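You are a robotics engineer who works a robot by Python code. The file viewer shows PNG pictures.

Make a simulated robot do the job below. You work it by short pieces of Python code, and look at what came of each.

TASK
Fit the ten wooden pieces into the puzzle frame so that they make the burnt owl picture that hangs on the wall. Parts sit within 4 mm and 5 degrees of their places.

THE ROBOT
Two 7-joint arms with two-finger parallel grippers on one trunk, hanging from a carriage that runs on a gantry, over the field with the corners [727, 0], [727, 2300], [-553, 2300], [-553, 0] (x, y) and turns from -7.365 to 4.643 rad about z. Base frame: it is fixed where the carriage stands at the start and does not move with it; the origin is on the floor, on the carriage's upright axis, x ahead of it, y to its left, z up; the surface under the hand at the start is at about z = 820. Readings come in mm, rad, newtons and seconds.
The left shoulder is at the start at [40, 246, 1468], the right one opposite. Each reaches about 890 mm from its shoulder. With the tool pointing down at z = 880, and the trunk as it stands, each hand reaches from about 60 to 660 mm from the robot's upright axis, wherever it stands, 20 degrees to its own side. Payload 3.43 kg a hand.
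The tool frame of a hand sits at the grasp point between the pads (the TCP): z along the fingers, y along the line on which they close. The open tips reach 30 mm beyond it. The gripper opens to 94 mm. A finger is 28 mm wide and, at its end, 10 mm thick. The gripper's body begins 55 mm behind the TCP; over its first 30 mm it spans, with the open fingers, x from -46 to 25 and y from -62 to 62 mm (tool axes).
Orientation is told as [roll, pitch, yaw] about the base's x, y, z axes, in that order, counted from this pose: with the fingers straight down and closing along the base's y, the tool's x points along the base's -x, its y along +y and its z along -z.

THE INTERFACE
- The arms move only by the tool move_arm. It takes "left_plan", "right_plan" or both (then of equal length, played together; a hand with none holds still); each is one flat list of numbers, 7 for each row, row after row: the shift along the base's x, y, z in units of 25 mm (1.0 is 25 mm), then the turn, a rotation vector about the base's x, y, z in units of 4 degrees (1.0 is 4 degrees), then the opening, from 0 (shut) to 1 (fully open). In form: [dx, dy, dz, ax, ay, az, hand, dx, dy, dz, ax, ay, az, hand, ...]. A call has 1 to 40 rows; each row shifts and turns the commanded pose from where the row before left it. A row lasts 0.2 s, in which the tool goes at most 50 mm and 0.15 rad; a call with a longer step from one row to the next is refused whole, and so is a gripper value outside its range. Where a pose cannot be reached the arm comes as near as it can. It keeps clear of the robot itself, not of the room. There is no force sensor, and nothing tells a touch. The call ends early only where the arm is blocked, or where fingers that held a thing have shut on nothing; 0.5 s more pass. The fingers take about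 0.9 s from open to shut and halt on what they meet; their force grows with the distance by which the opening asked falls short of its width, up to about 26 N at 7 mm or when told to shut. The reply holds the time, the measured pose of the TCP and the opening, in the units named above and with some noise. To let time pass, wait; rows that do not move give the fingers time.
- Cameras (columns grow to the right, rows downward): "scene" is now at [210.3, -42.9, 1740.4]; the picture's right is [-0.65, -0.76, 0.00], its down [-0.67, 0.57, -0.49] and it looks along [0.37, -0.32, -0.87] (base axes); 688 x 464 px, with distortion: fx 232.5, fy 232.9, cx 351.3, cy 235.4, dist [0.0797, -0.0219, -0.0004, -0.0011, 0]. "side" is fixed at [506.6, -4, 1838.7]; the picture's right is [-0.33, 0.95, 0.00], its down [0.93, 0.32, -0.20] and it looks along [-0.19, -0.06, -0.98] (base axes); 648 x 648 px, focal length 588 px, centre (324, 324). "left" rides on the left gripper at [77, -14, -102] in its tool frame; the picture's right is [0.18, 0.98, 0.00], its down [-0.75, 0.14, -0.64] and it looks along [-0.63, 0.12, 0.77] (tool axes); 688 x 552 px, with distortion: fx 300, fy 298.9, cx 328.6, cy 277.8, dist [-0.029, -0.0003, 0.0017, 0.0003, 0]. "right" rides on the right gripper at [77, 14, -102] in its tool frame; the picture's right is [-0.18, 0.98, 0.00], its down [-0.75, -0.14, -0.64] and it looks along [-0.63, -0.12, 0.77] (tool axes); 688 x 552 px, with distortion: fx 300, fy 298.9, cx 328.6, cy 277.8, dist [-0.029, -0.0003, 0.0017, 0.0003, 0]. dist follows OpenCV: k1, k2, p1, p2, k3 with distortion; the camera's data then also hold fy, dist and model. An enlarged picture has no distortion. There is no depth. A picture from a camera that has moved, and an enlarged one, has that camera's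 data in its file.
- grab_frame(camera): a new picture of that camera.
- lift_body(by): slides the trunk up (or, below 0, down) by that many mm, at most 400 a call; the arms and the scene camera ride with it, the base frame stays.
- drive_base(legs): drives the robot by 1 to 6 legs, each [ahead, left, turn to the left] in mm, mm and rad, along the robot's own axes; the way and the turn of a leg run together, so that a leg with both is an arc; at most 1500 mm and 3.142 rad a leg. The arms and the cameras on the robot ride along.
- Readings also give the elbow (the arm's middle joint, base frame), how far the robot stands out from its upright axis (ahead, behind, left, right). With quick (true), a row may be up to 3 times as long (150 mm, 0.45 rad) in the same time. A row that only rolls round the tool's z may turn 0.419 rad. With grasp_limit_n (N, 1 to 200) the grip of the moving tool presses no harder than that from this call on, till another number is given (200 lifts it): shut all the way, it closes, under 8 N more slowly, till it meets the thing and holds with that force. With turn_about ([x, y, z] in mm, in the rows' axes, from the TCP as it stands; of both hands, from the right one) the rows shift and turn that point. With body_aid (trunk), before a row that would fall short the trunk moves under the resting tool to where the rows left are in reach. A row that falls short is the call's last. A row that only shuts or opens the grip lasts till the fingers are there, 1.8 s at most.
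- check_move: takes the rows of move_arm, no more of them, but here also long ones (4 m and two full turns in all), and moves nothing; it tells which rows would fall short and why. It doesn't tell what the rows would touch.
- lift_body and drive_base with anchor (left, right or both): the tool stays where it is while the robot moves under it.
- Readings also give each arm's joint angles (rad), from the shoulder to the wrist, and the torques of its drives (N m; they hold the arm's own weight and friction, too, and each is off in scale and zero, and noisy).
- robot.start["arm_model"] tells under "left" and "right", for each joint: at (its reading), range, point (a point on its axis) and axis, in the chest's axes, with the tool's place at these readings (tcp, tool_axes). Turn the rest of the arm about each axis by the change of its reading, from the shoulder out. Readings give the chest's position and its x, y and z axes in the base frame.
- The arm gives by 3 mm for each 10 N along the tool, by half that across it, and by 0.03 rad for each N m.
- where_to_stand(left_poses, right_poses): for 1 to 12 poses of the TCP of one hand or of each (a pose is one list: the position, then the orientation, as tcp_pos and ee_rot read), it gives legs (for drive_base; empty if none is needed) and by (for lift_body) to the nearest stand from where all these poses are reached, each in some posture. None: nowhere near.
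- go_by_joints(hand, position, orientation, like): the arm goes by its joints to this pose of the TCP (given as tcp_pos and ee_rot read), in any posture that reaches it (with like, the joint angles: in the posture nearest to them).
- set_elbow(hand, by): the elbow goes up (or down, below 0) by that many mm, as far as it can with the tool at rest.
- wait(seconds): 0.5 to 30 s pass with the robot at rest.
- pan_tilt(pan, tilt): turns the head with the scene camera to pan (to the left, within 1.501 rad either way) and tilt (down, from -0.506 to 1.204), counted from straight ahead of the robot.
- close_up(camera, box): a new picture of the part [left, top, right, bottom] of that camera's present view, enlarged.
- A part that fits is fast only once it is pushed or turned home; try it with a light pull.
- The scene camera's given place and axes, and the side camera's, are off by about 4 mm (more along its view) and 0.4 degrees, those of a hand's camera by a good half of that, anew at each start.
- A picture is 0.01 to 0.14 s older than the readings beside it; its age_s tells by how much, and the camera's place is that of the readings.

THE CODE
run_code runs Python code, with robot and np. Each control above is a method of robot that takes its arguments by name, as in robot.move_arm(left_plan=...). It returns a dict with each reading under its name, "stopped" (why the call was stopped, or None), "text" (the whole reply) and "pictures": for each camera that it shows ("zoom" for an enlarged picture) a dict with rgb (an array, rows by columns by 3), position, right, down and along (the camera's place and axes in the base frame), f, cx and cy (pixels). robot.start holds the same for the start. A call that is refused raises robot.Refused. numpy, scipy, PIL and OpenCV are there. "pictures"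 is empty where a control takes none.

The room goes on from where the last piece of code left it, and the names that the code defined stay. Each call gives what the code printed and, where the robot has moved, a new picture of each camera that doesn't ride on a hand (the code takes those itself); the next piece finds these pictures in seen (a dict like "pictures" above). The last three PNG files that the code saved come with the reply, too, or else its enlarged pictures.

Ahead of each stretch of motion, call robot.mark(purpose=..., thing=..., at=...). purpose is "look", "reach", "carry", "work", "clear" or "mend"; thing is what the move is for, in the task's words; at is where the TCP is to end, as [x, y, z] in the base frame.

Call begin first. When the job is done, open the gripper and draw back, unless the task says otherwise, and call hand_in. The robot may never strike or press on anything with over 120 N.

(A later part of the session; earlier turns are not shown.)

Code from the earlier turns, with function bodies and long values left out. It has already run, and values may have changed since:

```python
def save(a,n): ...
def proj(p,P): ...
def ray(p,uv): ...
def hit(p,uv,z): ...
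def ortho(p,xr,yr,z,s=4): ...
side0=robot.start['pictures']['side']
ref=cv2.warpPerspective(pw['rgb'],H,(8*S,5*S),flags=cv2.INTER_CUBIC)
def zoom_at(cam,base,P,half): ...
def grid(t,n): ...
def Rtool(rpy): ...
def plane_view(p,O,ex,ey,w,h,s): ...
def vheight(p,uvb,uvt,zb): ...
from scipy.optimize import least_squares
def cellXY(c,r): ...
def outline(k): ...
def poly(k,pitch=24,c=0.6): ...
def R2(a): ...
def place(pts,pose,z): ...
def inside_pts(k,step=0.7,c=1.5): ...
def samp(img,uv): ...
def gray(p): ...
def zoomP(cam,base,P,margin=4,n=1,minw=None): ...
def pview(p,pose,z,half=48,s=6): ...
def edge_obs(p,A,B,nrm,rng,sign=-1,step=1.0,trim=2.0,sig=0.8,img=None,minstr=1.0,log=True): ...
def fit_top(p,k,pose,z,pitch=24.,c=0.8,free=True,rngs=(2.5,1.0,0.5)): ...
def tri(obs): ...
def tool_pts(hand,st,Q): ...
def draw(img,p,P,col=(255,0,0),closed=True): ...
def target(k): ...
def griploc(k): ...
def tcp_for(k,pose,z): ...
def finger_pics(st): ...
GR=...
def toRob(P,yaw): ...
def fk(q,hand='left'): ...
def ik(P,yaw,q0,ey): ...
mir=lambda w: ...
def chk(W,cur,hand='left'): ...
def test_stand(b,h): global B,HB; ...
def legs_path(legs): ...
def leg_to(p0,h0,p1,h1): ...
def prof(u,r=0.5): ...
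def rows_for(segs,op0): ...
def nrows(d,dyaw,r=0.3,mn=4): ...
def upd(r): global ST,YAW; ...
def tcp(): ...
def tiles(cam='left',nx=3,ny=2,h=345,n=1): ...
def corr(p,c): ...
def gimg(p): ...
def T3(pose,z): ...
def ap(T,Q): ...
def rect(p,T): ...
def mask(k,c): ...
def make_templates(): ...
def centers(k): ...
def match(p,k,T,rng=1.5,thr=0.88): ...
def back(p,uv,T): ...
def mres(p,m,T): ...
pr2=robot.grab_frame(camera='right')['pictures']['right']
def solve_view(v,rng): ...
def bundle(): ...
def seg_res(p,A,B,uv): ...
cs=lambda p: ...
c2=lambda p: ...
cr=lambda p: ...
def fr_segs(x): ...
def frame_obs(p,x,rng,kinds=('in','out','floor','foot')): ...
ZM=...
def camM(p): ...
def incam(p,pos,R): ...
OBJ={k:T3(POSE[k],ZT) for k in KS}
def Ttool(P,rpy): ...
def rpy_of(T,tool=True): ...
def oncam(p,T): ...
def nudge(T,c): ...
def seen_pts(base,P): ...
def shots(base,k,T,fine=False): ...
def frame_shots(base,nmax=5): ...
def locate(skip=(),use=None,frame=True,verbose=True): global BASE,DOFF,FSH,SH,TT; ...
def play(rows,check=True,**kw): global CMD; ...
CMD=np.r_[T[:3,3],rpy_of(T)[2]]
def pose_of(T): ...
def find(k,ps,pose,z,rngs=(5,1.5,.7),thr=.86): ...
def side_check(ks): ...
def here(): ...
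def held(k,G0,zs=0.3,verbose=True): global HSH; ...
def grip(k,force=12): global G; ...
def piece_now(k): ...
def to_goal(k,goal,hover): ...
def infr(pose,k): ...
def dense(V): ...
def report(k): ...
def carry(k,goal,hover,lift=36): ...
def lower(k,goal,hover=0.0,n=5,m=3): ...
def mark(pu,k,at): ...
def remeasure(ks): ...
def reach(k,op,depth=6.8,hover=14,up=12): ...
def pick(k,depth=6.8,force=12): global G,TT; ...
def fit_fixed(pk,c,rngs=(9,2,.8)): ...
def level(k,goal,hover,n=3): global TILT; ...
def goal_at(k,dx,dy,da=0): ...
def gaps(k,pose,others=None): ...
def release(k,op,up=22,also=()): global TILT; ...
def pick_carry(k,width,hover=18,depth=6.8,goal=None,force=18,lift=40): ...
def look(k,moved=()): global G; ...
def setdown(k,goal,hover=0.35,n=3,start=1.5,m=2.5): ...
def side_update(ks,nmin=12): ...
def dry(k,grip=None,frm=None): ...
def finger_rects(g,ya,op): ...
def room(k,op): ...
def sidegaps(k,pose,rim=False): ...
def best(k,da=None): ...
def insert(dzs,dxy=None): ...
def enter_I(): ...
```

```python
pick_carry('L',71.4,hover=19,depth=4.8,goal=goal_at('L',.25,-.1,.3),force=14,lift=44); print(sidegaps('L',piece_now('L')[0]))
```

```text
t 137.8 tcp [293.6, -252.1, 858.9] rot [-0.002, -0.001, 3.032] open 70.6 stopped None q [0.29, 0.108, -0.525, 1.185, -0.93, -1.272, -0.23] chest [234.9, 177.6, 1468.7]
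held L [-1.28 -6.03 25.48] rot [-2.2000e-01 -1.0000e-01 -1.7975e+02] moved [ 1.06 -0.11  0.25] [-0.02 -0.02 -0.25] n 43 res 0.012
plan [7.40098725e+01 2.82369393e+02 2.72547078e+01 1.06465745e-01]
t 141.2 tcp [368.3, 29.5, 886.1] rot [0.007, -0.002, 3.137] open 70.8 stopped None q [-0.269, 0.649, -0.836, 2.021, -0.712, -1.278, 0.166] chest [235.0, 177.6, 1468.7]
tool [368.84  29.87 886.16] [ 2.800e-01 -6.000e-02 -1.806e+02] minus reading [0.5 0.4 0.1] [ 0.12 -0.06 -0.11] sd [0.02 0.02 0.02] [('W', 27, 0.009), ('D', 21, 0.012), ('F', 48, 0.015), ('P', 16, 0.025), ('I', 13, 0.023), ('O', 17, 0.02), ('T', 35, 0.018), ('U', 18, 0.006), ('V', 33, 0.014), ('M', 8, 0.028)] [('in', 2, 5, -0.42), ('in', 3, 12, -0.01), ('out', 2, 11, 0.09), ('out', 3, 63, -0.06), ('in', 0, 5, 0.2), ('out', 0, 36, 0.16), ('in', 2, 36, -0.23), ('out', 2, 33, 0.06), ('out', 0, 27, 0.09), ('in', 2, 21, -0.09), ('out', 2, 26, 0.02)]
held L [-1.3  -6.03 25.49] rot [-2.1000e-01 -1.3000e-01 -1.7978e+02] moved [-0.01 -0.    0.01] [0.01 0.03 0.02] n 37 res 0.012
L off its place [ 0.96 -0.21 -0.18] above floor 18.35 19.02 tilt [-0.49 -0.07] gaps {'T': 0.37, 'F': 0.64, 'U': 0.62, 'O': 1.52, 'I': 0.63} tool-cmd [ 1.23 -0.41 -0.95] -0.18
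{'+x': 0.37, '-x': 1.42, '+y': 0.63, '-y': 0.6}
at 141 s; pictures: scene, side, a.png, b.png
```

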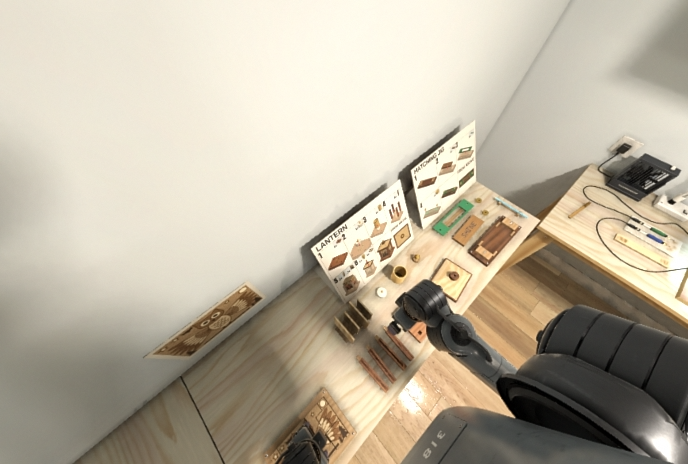

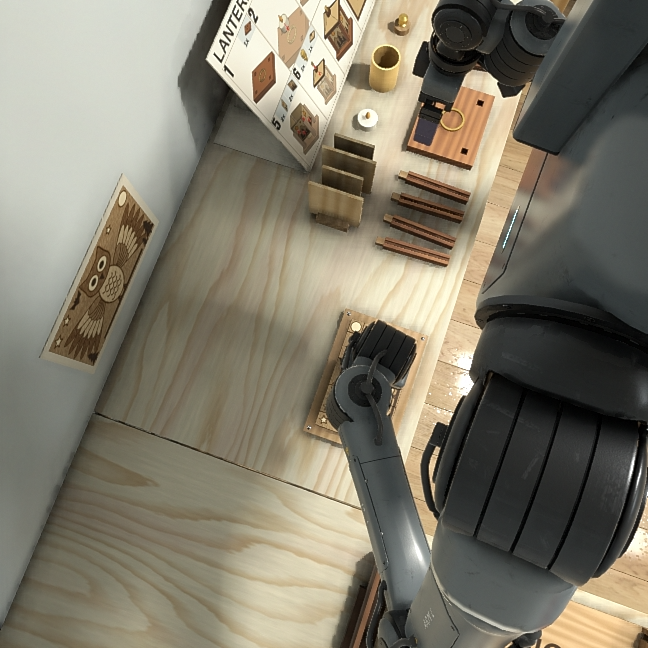

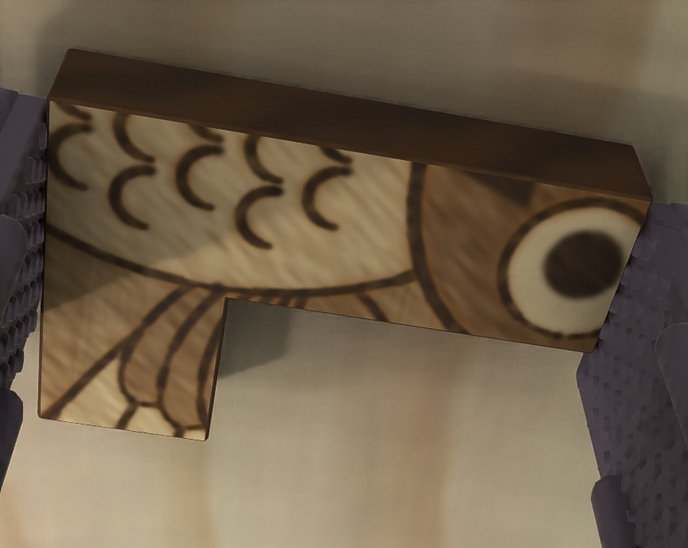

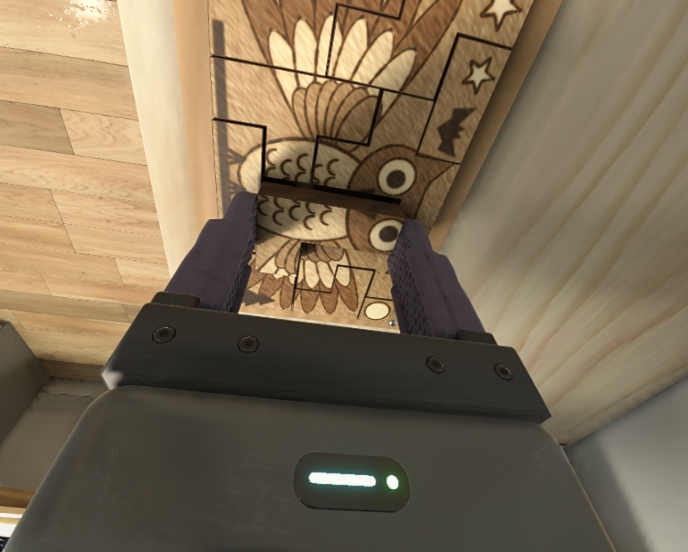

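```python
play(rows_for([([-0.3,0.05,-3.2,np.radians(.08),0],0,3)],0)); look('L'); g=sidegaps('L',piece_now('L')[0]); print(g)
```

```text
t 142.1 tcp [367.0, 30.4, 882.3] rot [0.007, 0.0, 3.135] open 70.8 stopped None q [-0.255, 0.654, -0.859, 2.012, -0.691, -1.271, 0.162] chest [234.9, 177.6, 1468.7]
tool [368.15  30.48 883.27] [ 2.7000e-01 -4.0000e-02 -1.8065e+02] minus reading [1.1 0.1 1. ] [ 0.14  0.04 -0.04] sd [0.02 0.02 0.02] [('W', 26, 0.01), ('D', 21, 0.017), ('F', 48, 0.026), ('P', 16, 0.027), ('I', 12, 0.019), ('O', 21, 0.021), ('T', 34, 0.021), ('U', 18, 0.011), ('V', 33, 0.009), ('M', 8, 0.039)] [('in', 0, 6, -0.12), ('in', 2, 6, -0.43), ('in', 3, 12, 0.07), ('out', 3, 72, -0.05), ('in', 2, 18, -0.38), ('out', 2, 19, 0.09), ('out', 3, 26, -0.08), ('in', 0, 6, 0.06), ('out', 0, 43, 0.08), ('in', 2, 26, -0.06), ('out', 2, 29, 0.06), ('out', 0, 27, 0.1)]
held L [-1.3  -6.03 25.49] rot [-2.0000e-01 -1.3000e-01 -1.7977e+02] moved [-0.  0.  0.] [ 0.  0. -0.] n 35 res 0.01
L off its place [ 0.29  0.41 -0.22] above floor 15.47 16.12 tilt [-0.47 -0.09] gaps {'T': 1.02, 'F': 1.32, 'U': 0.72, 'O': 0.84, 'I': -0.01} tool-cmd [ 0.84  0.15 -0.63] -0.3
{'+x': 1.01, '-x': 0.72, '+y': -0.01, '-y': 1.23}
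at 142 s; pictures: scene, side, b.png
```

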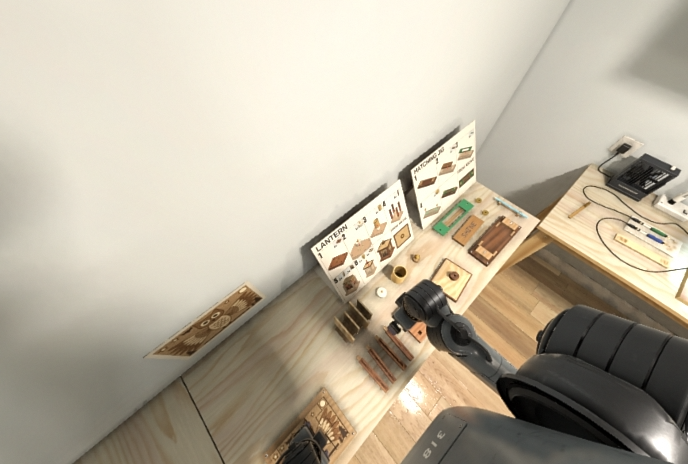

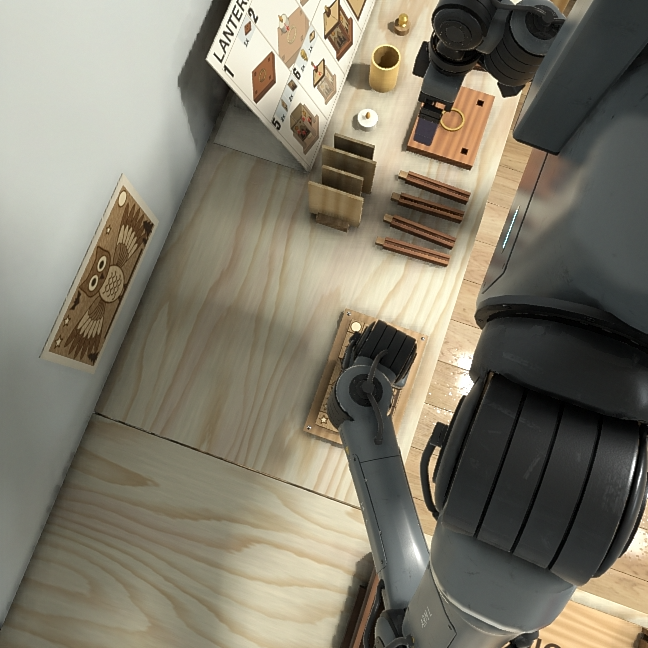

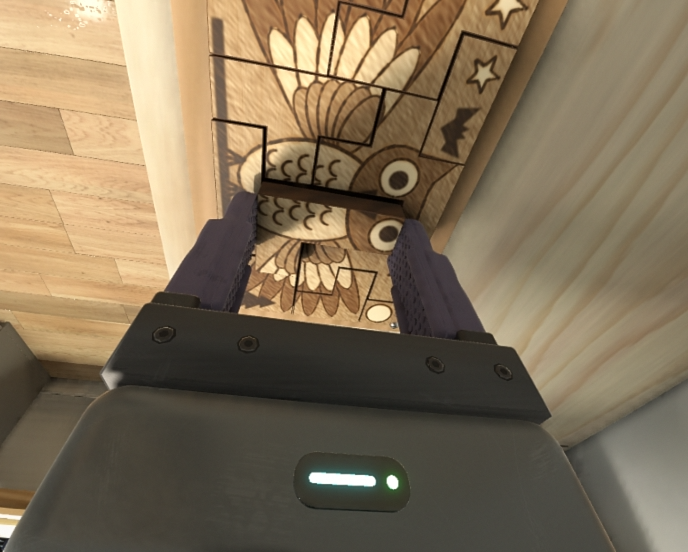

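```python
play(rows_for([([0.0,-0.6,-0.7,np.radians(.1),0],0,1)],0)); look('L'); g=sidegaps('L',piece_now('L')[0]); print(g)
```

```text
t 142.6 tcp [367.4, 28.5, 882.8] rot [0.008, -0.002, -3.137] open 70.8 stopped None q [-0.26, 0.649, -0.846, 2.011, -0.696, -1.272, 0.166] chest [234.9, 177.6, 1468.7]
tool [368.15  28.72 883.27] [ 2.8000e-01 -3.0000e-02 -1.8011e+02] minus reading [0.8 0.2 0.5] [ 0.18 -0.08 -0.14] sd [0.02 0.02 0.02] [('W', 26, 0.009), ('D', 21, 0.011), ('F', 47, 0.017), ('P', 14, 0.024), ('I', 12, 0.015), ('O', 18, 0.008), ('T', 36, 0.018), ('U', 17, 0.017), ('V', 33, 0.011), ('M', 8, 0.071)] [('in', 2, 6, -0.42), ('in', 3, 12, -0.0), ('out', 3, 72, 0.21), ('in', 2, 17, -0.29), ('out', 2, 9, 0.08), ('out', 3, 24, 0.1), ('out', 0, 36, 0.07), ('in', 2, 24, 0.04), ('out', 2, 27, 0.09), ('out', 0, 23, 0.12)]
held L [-1.3  -6.03 25.49] rot [-2.0000e-01 -1.3000e-01 -1.7978e+02] moved [ 0.  0. -0.] [0.01 0.   0.01] n 37 res 0.013
L off its place [ 0.25 -1.37  0.32] above floor 15.45 16.13 tilt [-0.48 -0.1 ] gaps {'T': 1.35, 'F': -0.15, 'U': -0.61, 'O': 0.73, 'I': 2.05} tool-cmd [ 0.84 -1.01  0.07] 0.14
{'+x': 1.06, '-x': 0.72, '+y': 2.05, '-y': -0.61}
at 143 s; pictures: scene, side, b.png
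```

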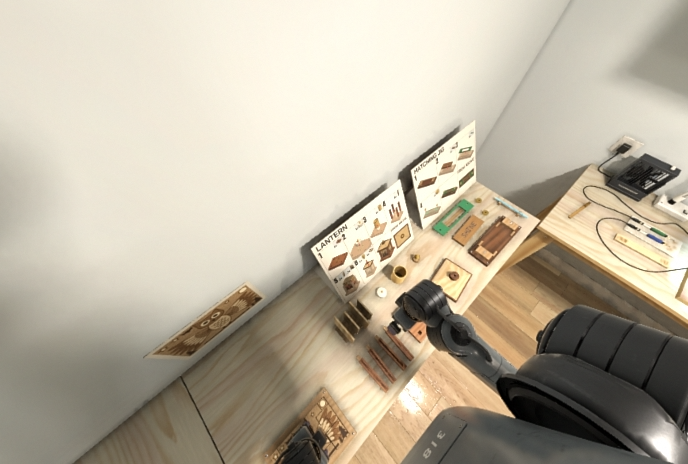

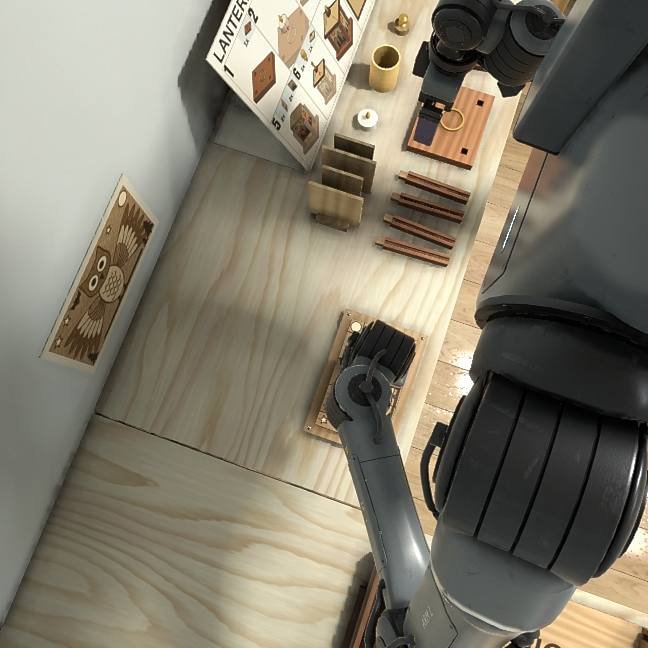

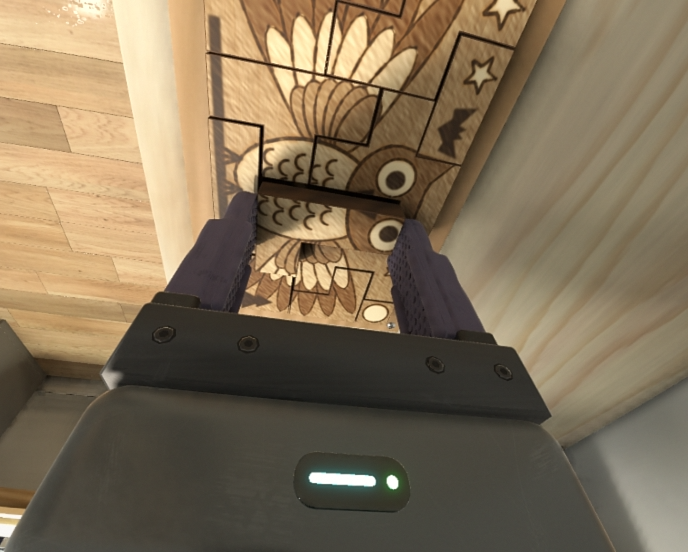

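```python
play(rows_for([([0.0,0.25,-0.45,0,0],0,1)],0)); look('L'); g=sidegaps('L',piece_now('L')[0]); print(g)
```

```text
t 143.0 tcp [367.8, 28.7, 882.0] rot [0.008, 0.0, -3.139] open 70.8 stopped None q [-0.255, 0.651, -0.855, 2.007, -0.689, -1.269, 0.164] chest [234.9, 177.6, 1468.7]
tool [368.02  28.99 882.17] [ 2.6000e-01 -9.0000e-02 -1.8016e+02] minus reading [0.2 0.3 0.2] [ 0.2   0.09 -0.08] sd [0.02 0.03 0.03] [('W', 26, 0.013), ('D', 21, 0.022), ('F', 47, 0.023), ('P', 14, 0.041), ('I', 12, 0.015), ('O', 18, 0.048), ('T', 36, 0.016), ('U', 18, 0.01), ('V', 33, 0.022), ('M', 8, 0.025)] [('in', 2, 7, -0.44), ('in', 3, 11, 0.03), ('out', 3, 72, -0.36), ('in', 0, 5, 0.27), ('out', 0, 41, 0.09), ('in', 2, 35, -0.19), ('out', 2, 27, 0.07), ('out', 0, 24, 0.07), ('out', 2, 13, 0.07), ('out', 3, 29, -0.42)]
held L [-1.3  -6.03 25.49] rot [-2.1000e-01 -1.3000e-01 -1.7978e+02] moved [-0. -0.  0.] [-0.01 -0.   -0.01] n 36 res 0.011
L off its place [ 0.08 -1.08  0.27] above floor 14.39 15.0 tilt [-0.47 -0.04] gaps {'T': 1.49, 'F': 0.15, 'U': -0.31, 'O': 0.57, 'I': 1.73} tool-cmd [ 0.71 -0.98 -0.58] 0.09
{'+x': 1.26, '-x': 0.56, '+y': 1.73, '-y': -0.31}
at 143 s; pictures: scene, side, b.png
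```

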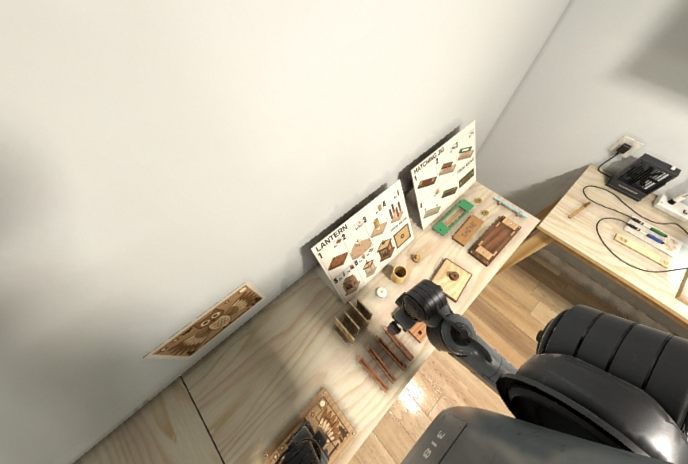

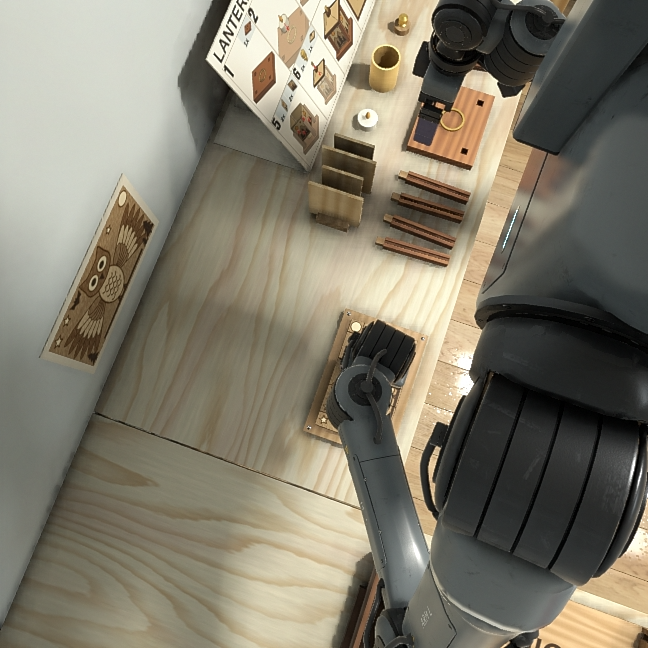

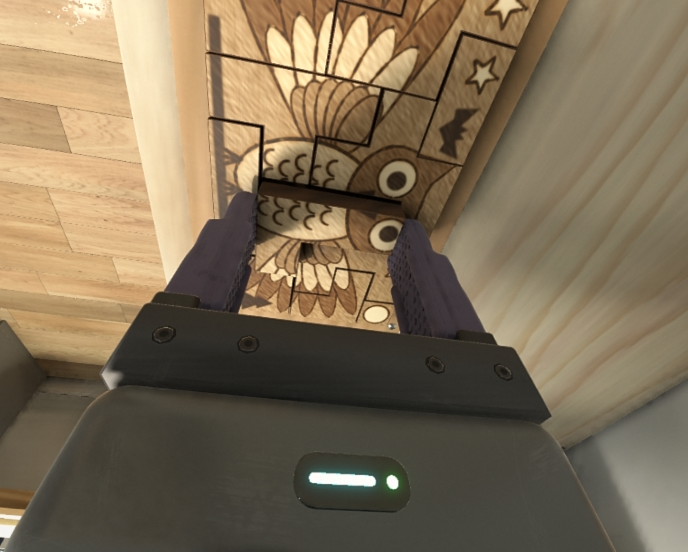

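```python
play(rows_for([([0.1,0.65,0,0,0],0,1)],0)); look('L'); g=sidegaps('L',piece_now('L')[0]); print(g)
```

```text
t 143.7 tcp [367.3, 30.2, 881.7] rot [0.008, 0.0, -3.139] open 70.8 stopped None q [-0.253, 0.654, -0.864, 2.009, -0.681, -1.269, 0.164] chest [234.9, 177.6, 1468.7]
tool [368.22  30.21 882.01] [ 3.1000e-01 -2.0000e-02 -1.8014e+02] minus reading [0.9 0.  0.3] [ 0.15  0.02 -0.06] sd [0.02 0.02 0.02] [('W', 26, 0.009), ('D', 21, 0.012), ('F', 46, 0.016), ('P', 15, 0.023), ('I', 12, 0.021), ('O', 19, 0.015), ('T', 35, 0.022), ('U', 20, 0.013), ('V', 33, 0.007), ('M', 8, 0.041)] [('in', 2, 5, -0.41), ('in', 3, 12, 0.0), ('out', 0, 36, 0.07), ('in', 2, 31, -0.24), ('out', 2, 30, 0.06), ('out', 0, 22, 0.13), ('in', 2, 20, -0.03), ('out', 2, 25, 0.04)]
held L [-1.3  -6.03 25.49] rot [-2.1000e-01 -1.3000e-01 -1.7978e+02] moved [ 0.  0. -0.] [-0.  0.  0.] n 36 res 0.011
L off its place [0.33 0.1  0.28] above floor 14.16 14.89 tilt [-0.52 -0.11] gaps {'T': 1.24, 'F': 1.01, 'U': 0.87, 'O': 0.82, 'I': 0.56} tool-cmd [ 0.81 -0.42 -0.75] 0.1
{'+x': 1.01, '-x': 0.82, '+y': 0.56, '-y': 0.86}
at 144 s; pictures: scene, side, b.png
```

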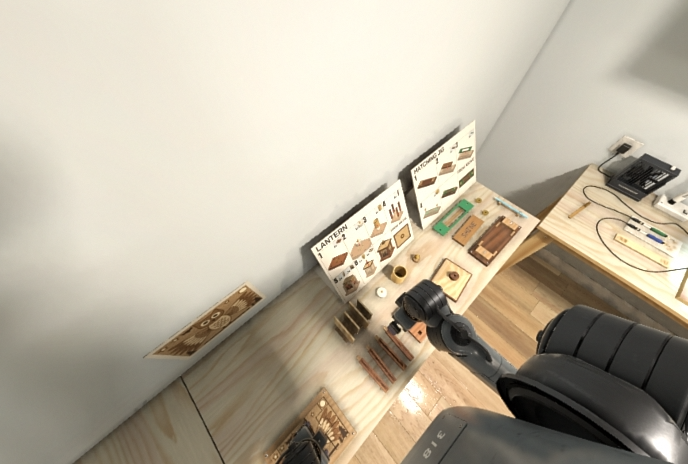

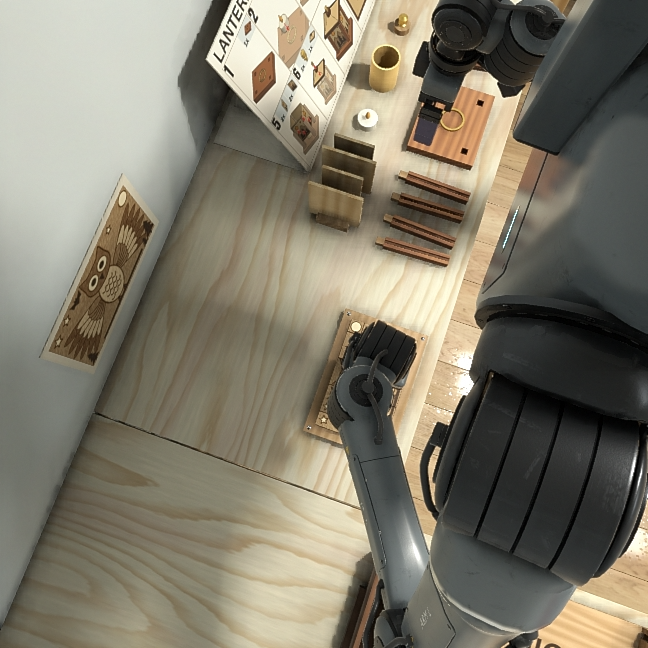

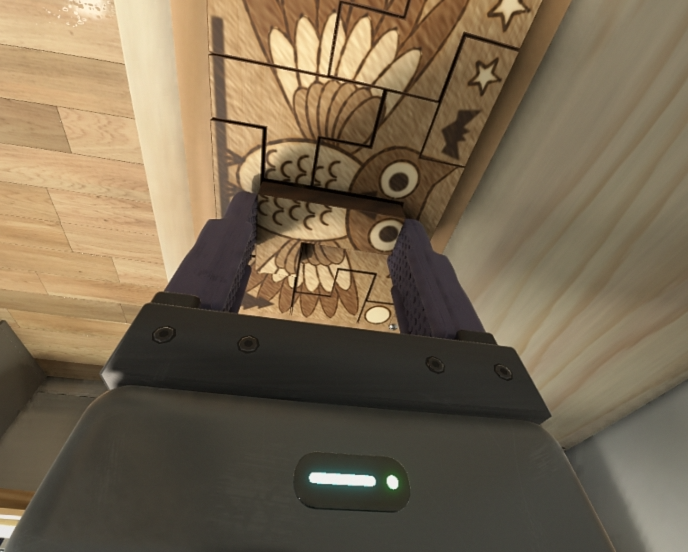

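```python
insert([-.8,-1.5,-2.7,-2.6,-1.3],[[0,0],[0,0],[0,-.1],[0,-.15],[0,-.05]]); look('L','IFU'); print(sidegaps('L',piece_now('L')[0]), 'tips',TT[2,3]-30)
```

```text
t 144.9 tcp [367.5, 31.5, 872.6] rot [0.008, -0.002, -3.139] open 70.8 stopped None q [-0.225, 0.665, -0.909, 1.983, -0.634, -1.246, 0.152] chest [234.9, 177.6, 1468.7]
tool [368.21  30.34 873.46] [ 3.3000e-01 -4.0000e-02 -1.8013e+02] minus reading [ 0.7 -1.2  0.9] [ 0.13 -0.08 -0.05] sd [0.02 0.02 0.02] [('W', 26, 0.015), ('D', 21, 0.014), ('P', 14, 0.021), ('O', 19, 0.027), ('T', 35, 0.013), ('V', 26, 0.028), ('M', 5, 0.034)] [('in', 2, 6, -0.4), ('in', 3, 10, 0.12), ('out', 0, 27, 0.03), ('in', 2, 33, -0.12), ('out', 2, 31, 0.03), ('out', 0, 27, 0.1), ('out', 2, 12, -0.01)]
held L [-1.3  -6.03 25.49] rot [-2.1000e-01 -1.3000e-01 -1.7978e+02] moved [-0. -0.  0.] [0. 0. 0.] n 36 res 0.011
I lies at [0.53 0.13 0.32] 11 0.015 {'rimy': 0.27, 'T': 0.74, 'O': 1.38}
F lies at [ 0.98 -0.69 -0.11] 47 0.009 {'rimy': -0.11, 'D': 0.15, 'W': -0.06, 'T': 0.58, 'U': 1.3}
U lies at [-0.05 -0.39  0.5 ] 26 0.011 {'rimy': -0.02, 'M': 0.72, 'F': 1.26, 'V': 0.2, 'O': 1.59}
L off its place [0.3  0.21 0.29] above floor 5.61 6.35 tilt [-0.54 -0.09] gaps {'T': 1.27, 'F': 1.06, 'U': 0.99, 'O': 0.8, 'I': 0.47} tool-cmd [ 0.8   0.01 -0.39] 0.11
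{'+x': 1.06, '-x': 0.79, '+y': 0.47, '-y': 0.98} tips 843.4586608749596
at 145 s; pictures: scene, side, b.png
```

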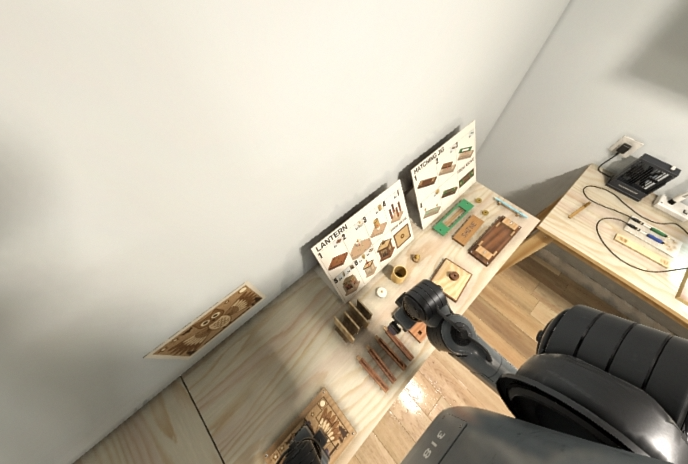

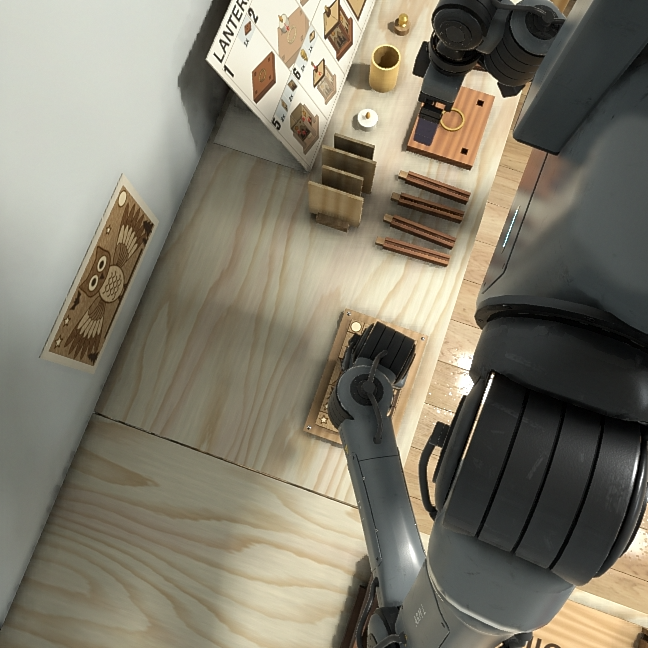

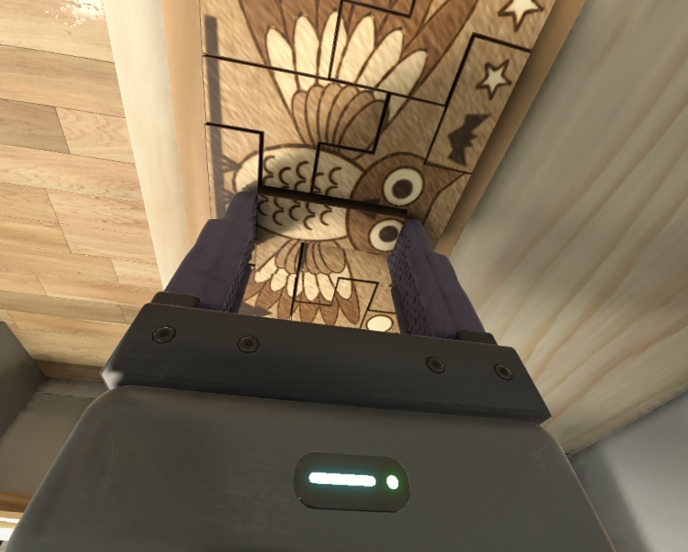

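```python
release('L',94,up=30,also='IFU')
def full_pose(k,ps):
    c=np.zeros(6); T0=OBJ[k]
    for rng in(4,1.2,.6):
        ms=[(p,match(p,k,nudge(T0,c),rng,.88)) for p in ps]; ms=[m for m in ms if m[1] is not None]
        if not ms: return print(k,'not seen')
        s=least_squares(lambda c:np.concatenate([mres(p,m,nudge(T0,c)) for p,m in ms]+[np.r_[c[2]*.005,c[3:5]*.3]]),c,loss='cauchy',f_scale=rng/8,x_scale=[1,1,1,.02,.02,.02]); c=s.x
    T=nudge(T0,c); print(k,'off',infr(pose_of(T),k),'top over the moon block',round(T[2,3]-ZM,2),'tilt',np.degrees(rpy_of(T,False)[:2]).round(2),[len(m[0]) for p,m in ms])
b=oncam(BASE,TT)
for k in 'LFU': full_pose(k,[oncam(p,TT) for p in shots(b,k,OBJ[k])])
```

```text
t 146.8 tcp [367.7, 30.1, 901.5] rot [0.008, -0.002, -3.139] open 93.5 stopped None q [-0.342, 0.607, -0.724, 2.072, -0.813, -1.326, 0.182] chest [234.9, 177.6, 1468.7]
tool [368.92  29.67 902.79] [ 3.8000e-01 -1.4000e-01 -1.8016e+02] minus reading [ 1.2 -0.4  1.3] [ 0.08  0.02 -0.08] sd [0.02 0.03 0.03] [('W', 28, 0.023), ('D', 21, 0.02), ('P', 17, 0.025), ('O', 47, 0.027), ('T', 41, 0.018), ('V', 33, 0.008), ('M', 8, 0.022)] [('in', 2, 5, 0.21), ('in', 3, 11, 0.03), ('out', 0, 21, -0.11), ('out', 2, 6, 0.07), ('out', 3, 73, -0.06), ('in', 0, 8, 0.0), ('out', 0, 37, 0.11), ('in', 2, 33, -0.37), ('out', 2, 24, 0.02), ('out', 0, 25, 0.08), ('out', 0, 30, 0.01), ('out', 3, 25, -0.02)]
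I lies at [0.54 0.15 0.31] 24 0.011 {'rimy': 0.26, 'T': 0.73, 'O': 1.39, 'L': 0.49}
F lies at [ 0.98 -0.69 -0.13] 53 0.016 {'rimy': -0.12, 'D': 0.17, 'W': -0.06, 'T': 0.56, 'U': 1.25, 'L': 1.05}
U lies at [-0.07 -0.36  0.48] 55 0.011 {'rimy': 0.02, 'M': 0.7, 'F': 1.28, 'V': 0.25, 'O': 1.55, 'L': 0.96}
L lies at [-0.41 -0.29  0.41] 41 0.006 {'T': 2.04, 'F': 0.89, 'U': 0.45, 'O': 0.07, 'I': 0.97}
L off [-0.41 -0.29  0.41] top over the moon block -0.03 tilt [-0.    0.01] [41]
F off [ 0.97 -0.68 -0.15] top over the moon block -0.03 tilt [0.09 0.04] [52]
U off [-0.11 -0.37  0.49] top over the moon block -0.07 tilt [-0.03  0.02] [53]
at 147 s; pictures: scene, side, c.png
```

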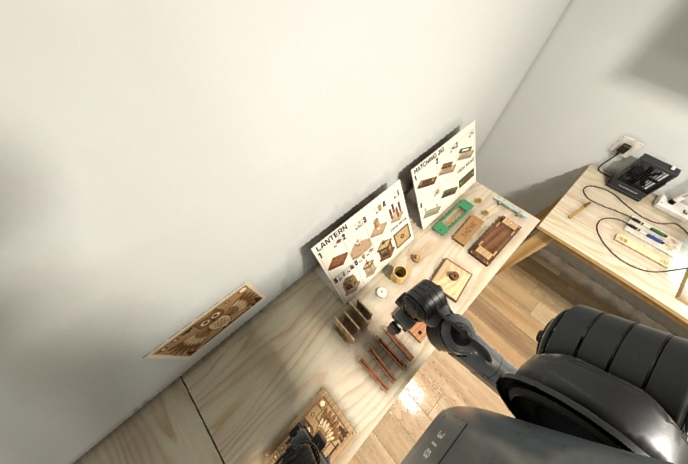

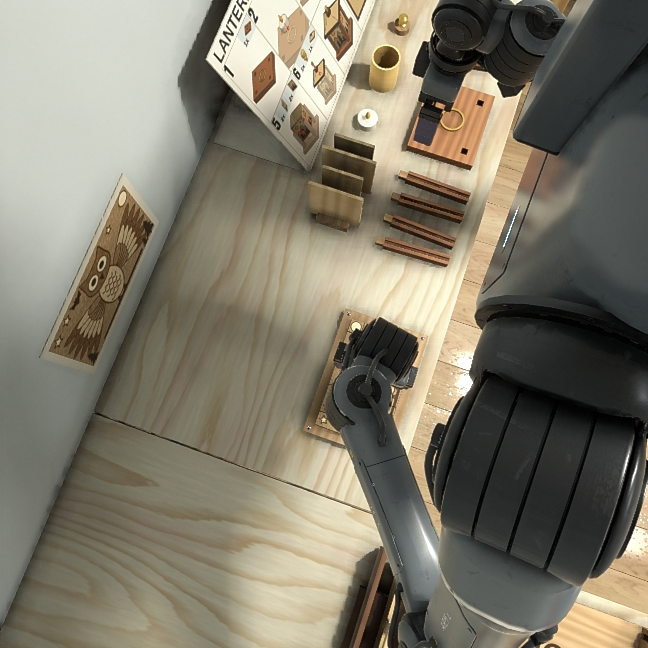

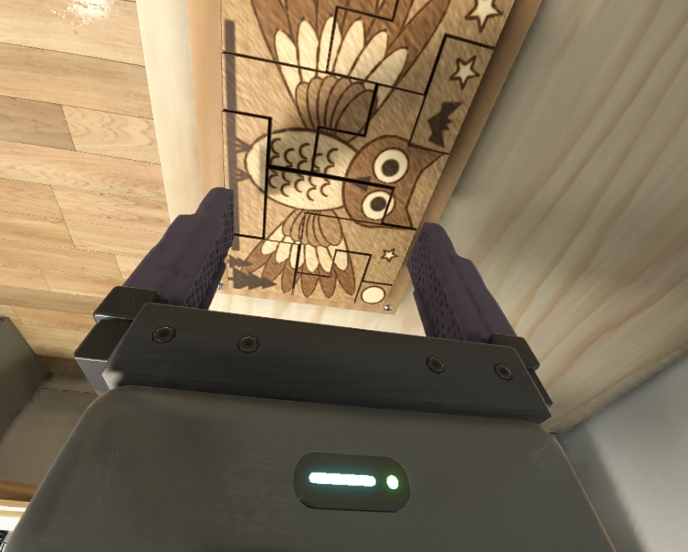

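```python
end=np.array([505,-120,990.]); d=end-CMD[:3]
robot.mark(purpose='clear',thing='puzzle frame with the finished owl',at=[float(v) for v in end])
play(rows_for([([0,0,d[2],0,0],0,6),([d[0],d[1],0,0,0],1,8,.4)],94))
locate(frame=False,verbose=False); b=oncam(BASE,TT)
for k in 'DWPTFVUOIL':
    p=zoomP('side',cs(side0),ap(OBJ[k],poly(k)),n=2); gimg(p)
    full_pose(k,[cs(p)]+[oncam(q,TT) for q in shots(b,k,OBJ[k])])
pf=cs(zoomP('side',side0,[[268,-50,832],[502,-50,832],[268,112,832],[502,112,832]],n=2))
o=ortho(pf,(264.6,504.6),(-54,114),ZM,4); save(np.vstack([ref,o[:,:960]]),'a.png')
save(np.hstack([side0['rgb'],robot.grab_frame(camera='side')['pictures']['side']['rgb']]),'b.png')
save(np.hstack([pr2['rgb'],robot.grab_frame(camera='right')['pictures']['right']['rgb']]),'c.png')
```

```text
t 150.0 tcp [505.6, -118.9, 988.7] rot [0.002, -0.004, -3.14] open 93.5 stopped None q [-0.429, -0.108, 0.192, 2.18, -0.086, -1.74, -1.646] chest [234.9, 177.6, 1468.9]
D off [ 0.51 -0.62 -0.17] top over the moon block 0.06 tilt [-0.07 -0.34] [15]
W off [ 0.45 -0.22 -0.69] top over the moon block -0.01 tilt [ 0.04 -0.02] [44]
P off [ 0.7  -0.3   0.14] top over the moon block 0.19 tilt [-0.12  0.04] [61]
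T off [ 0.89 -0.15  0.52] top over the moon block -0.04 tilt [-0.04 -0.02] [45, 45]
F off [ 0.94 -0.72 -0.11] top over the moon block -0.06 tilt [ 0.13 -0.14] [57, 1]
V off [-0.6  -0.21 -0.15] top over the moon block -0.27 tilt [-0.18 -0.09] [33]
U off [-0.08 -0.39  0.54] top over the moon block 0.01 tilt [-0.26  0.04] [56, 1]
O off [-0.36  0.41  0.49] top over the moon block -0.38 tilt [-0.05  0.09] [49]
I off [0.49 0.16 0.35] top over the moon block 0.04 tilt [-0.05  0.07] [33, 31]
L off [-0.43 -0.3   0.43] top over the moon block 0.03 tilt [-0.08 -0.14] [45, 4]
at 150 s; pictures: scene, side, a.png, b.png, c.png
```

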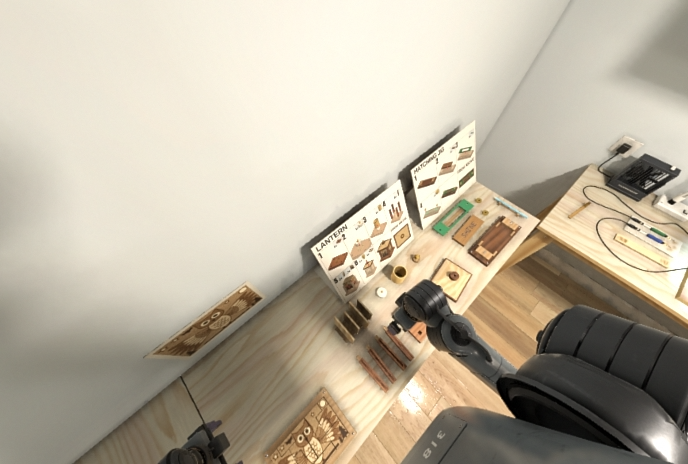

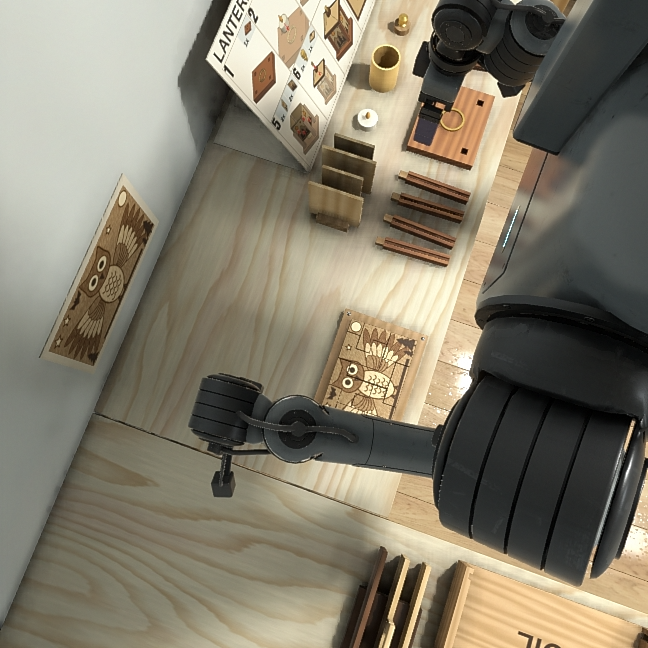

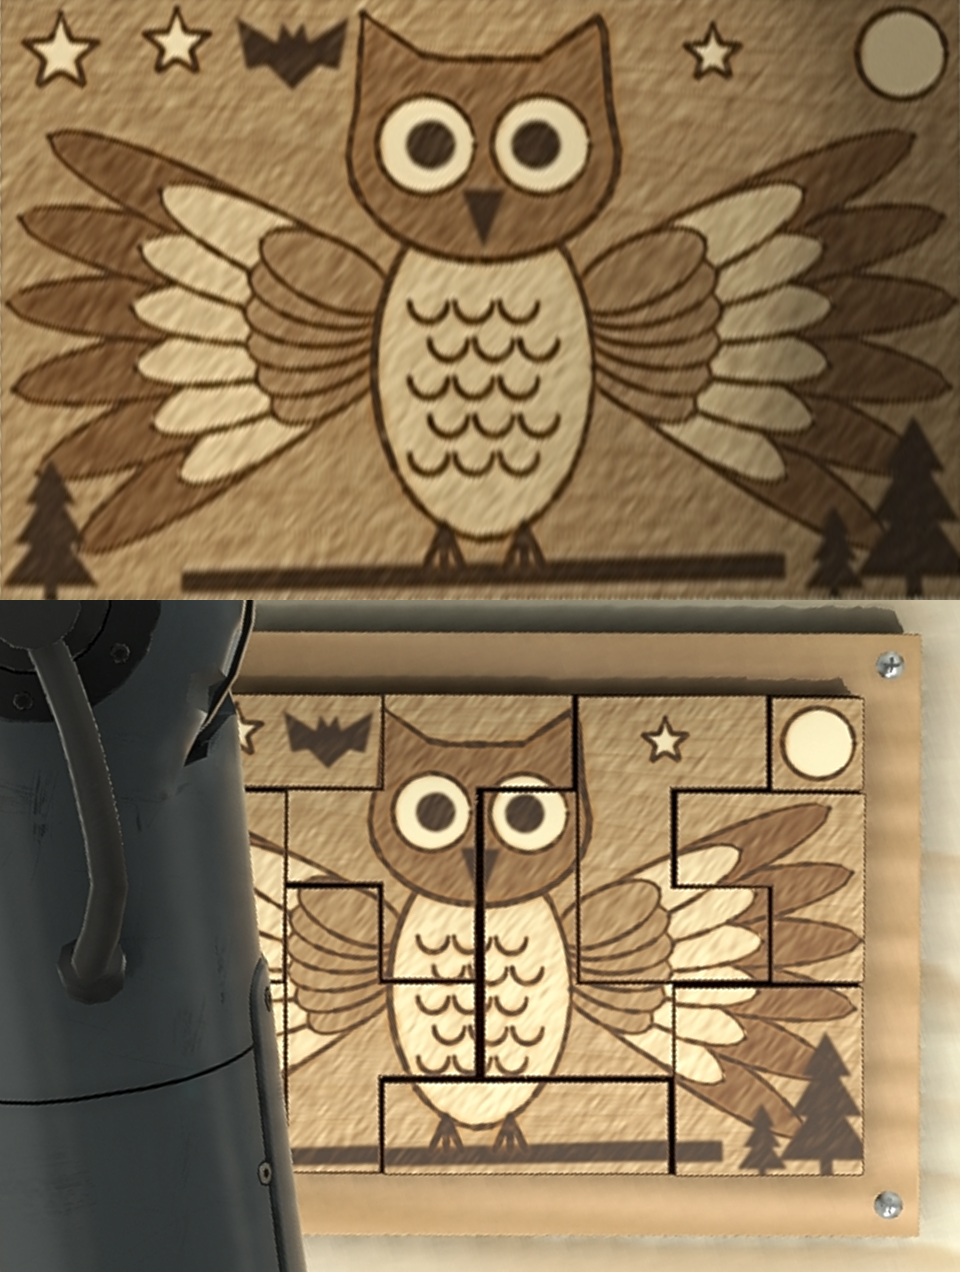

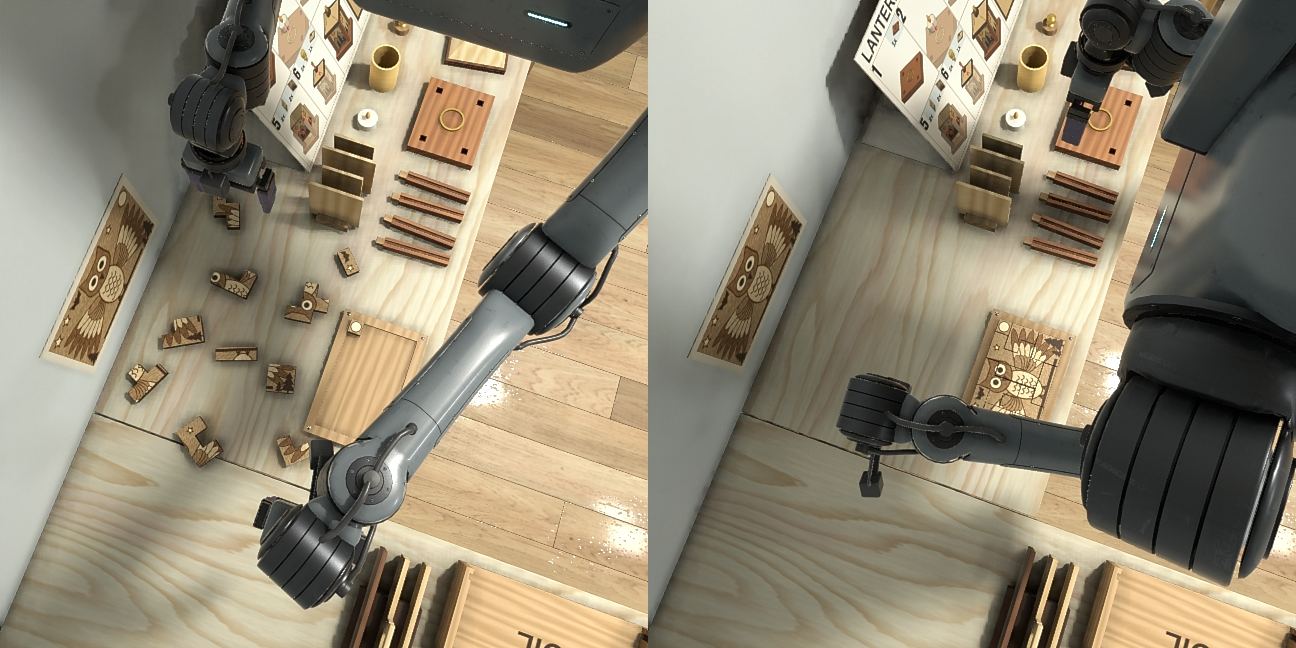

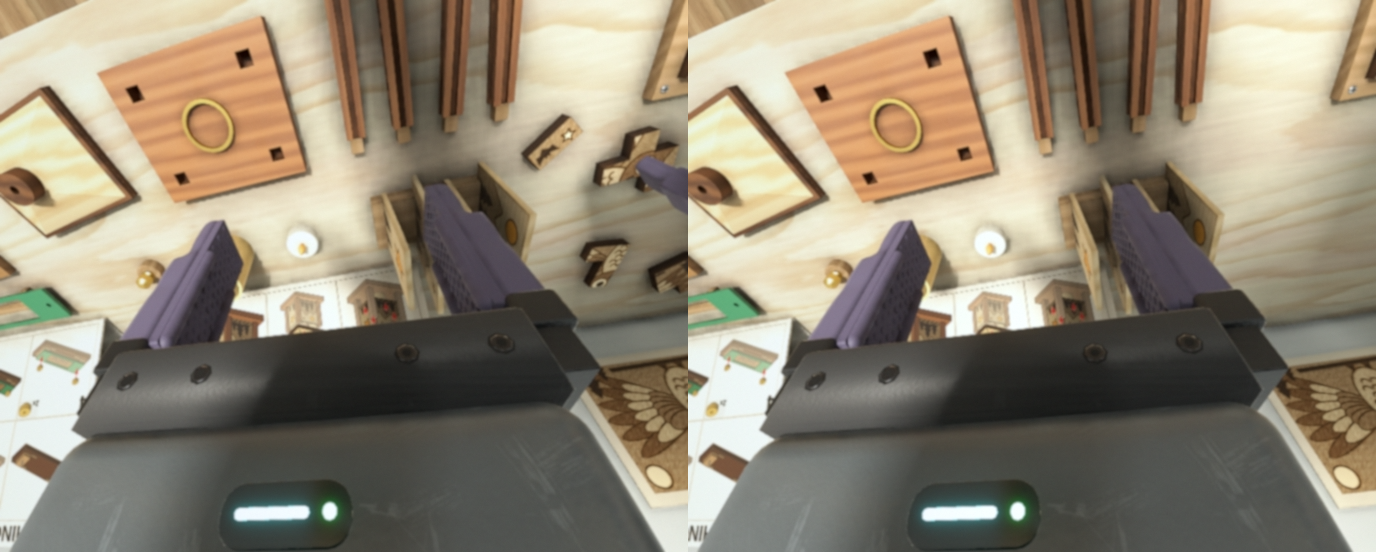

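Request:
hand_in()

```text
Handed in.
```

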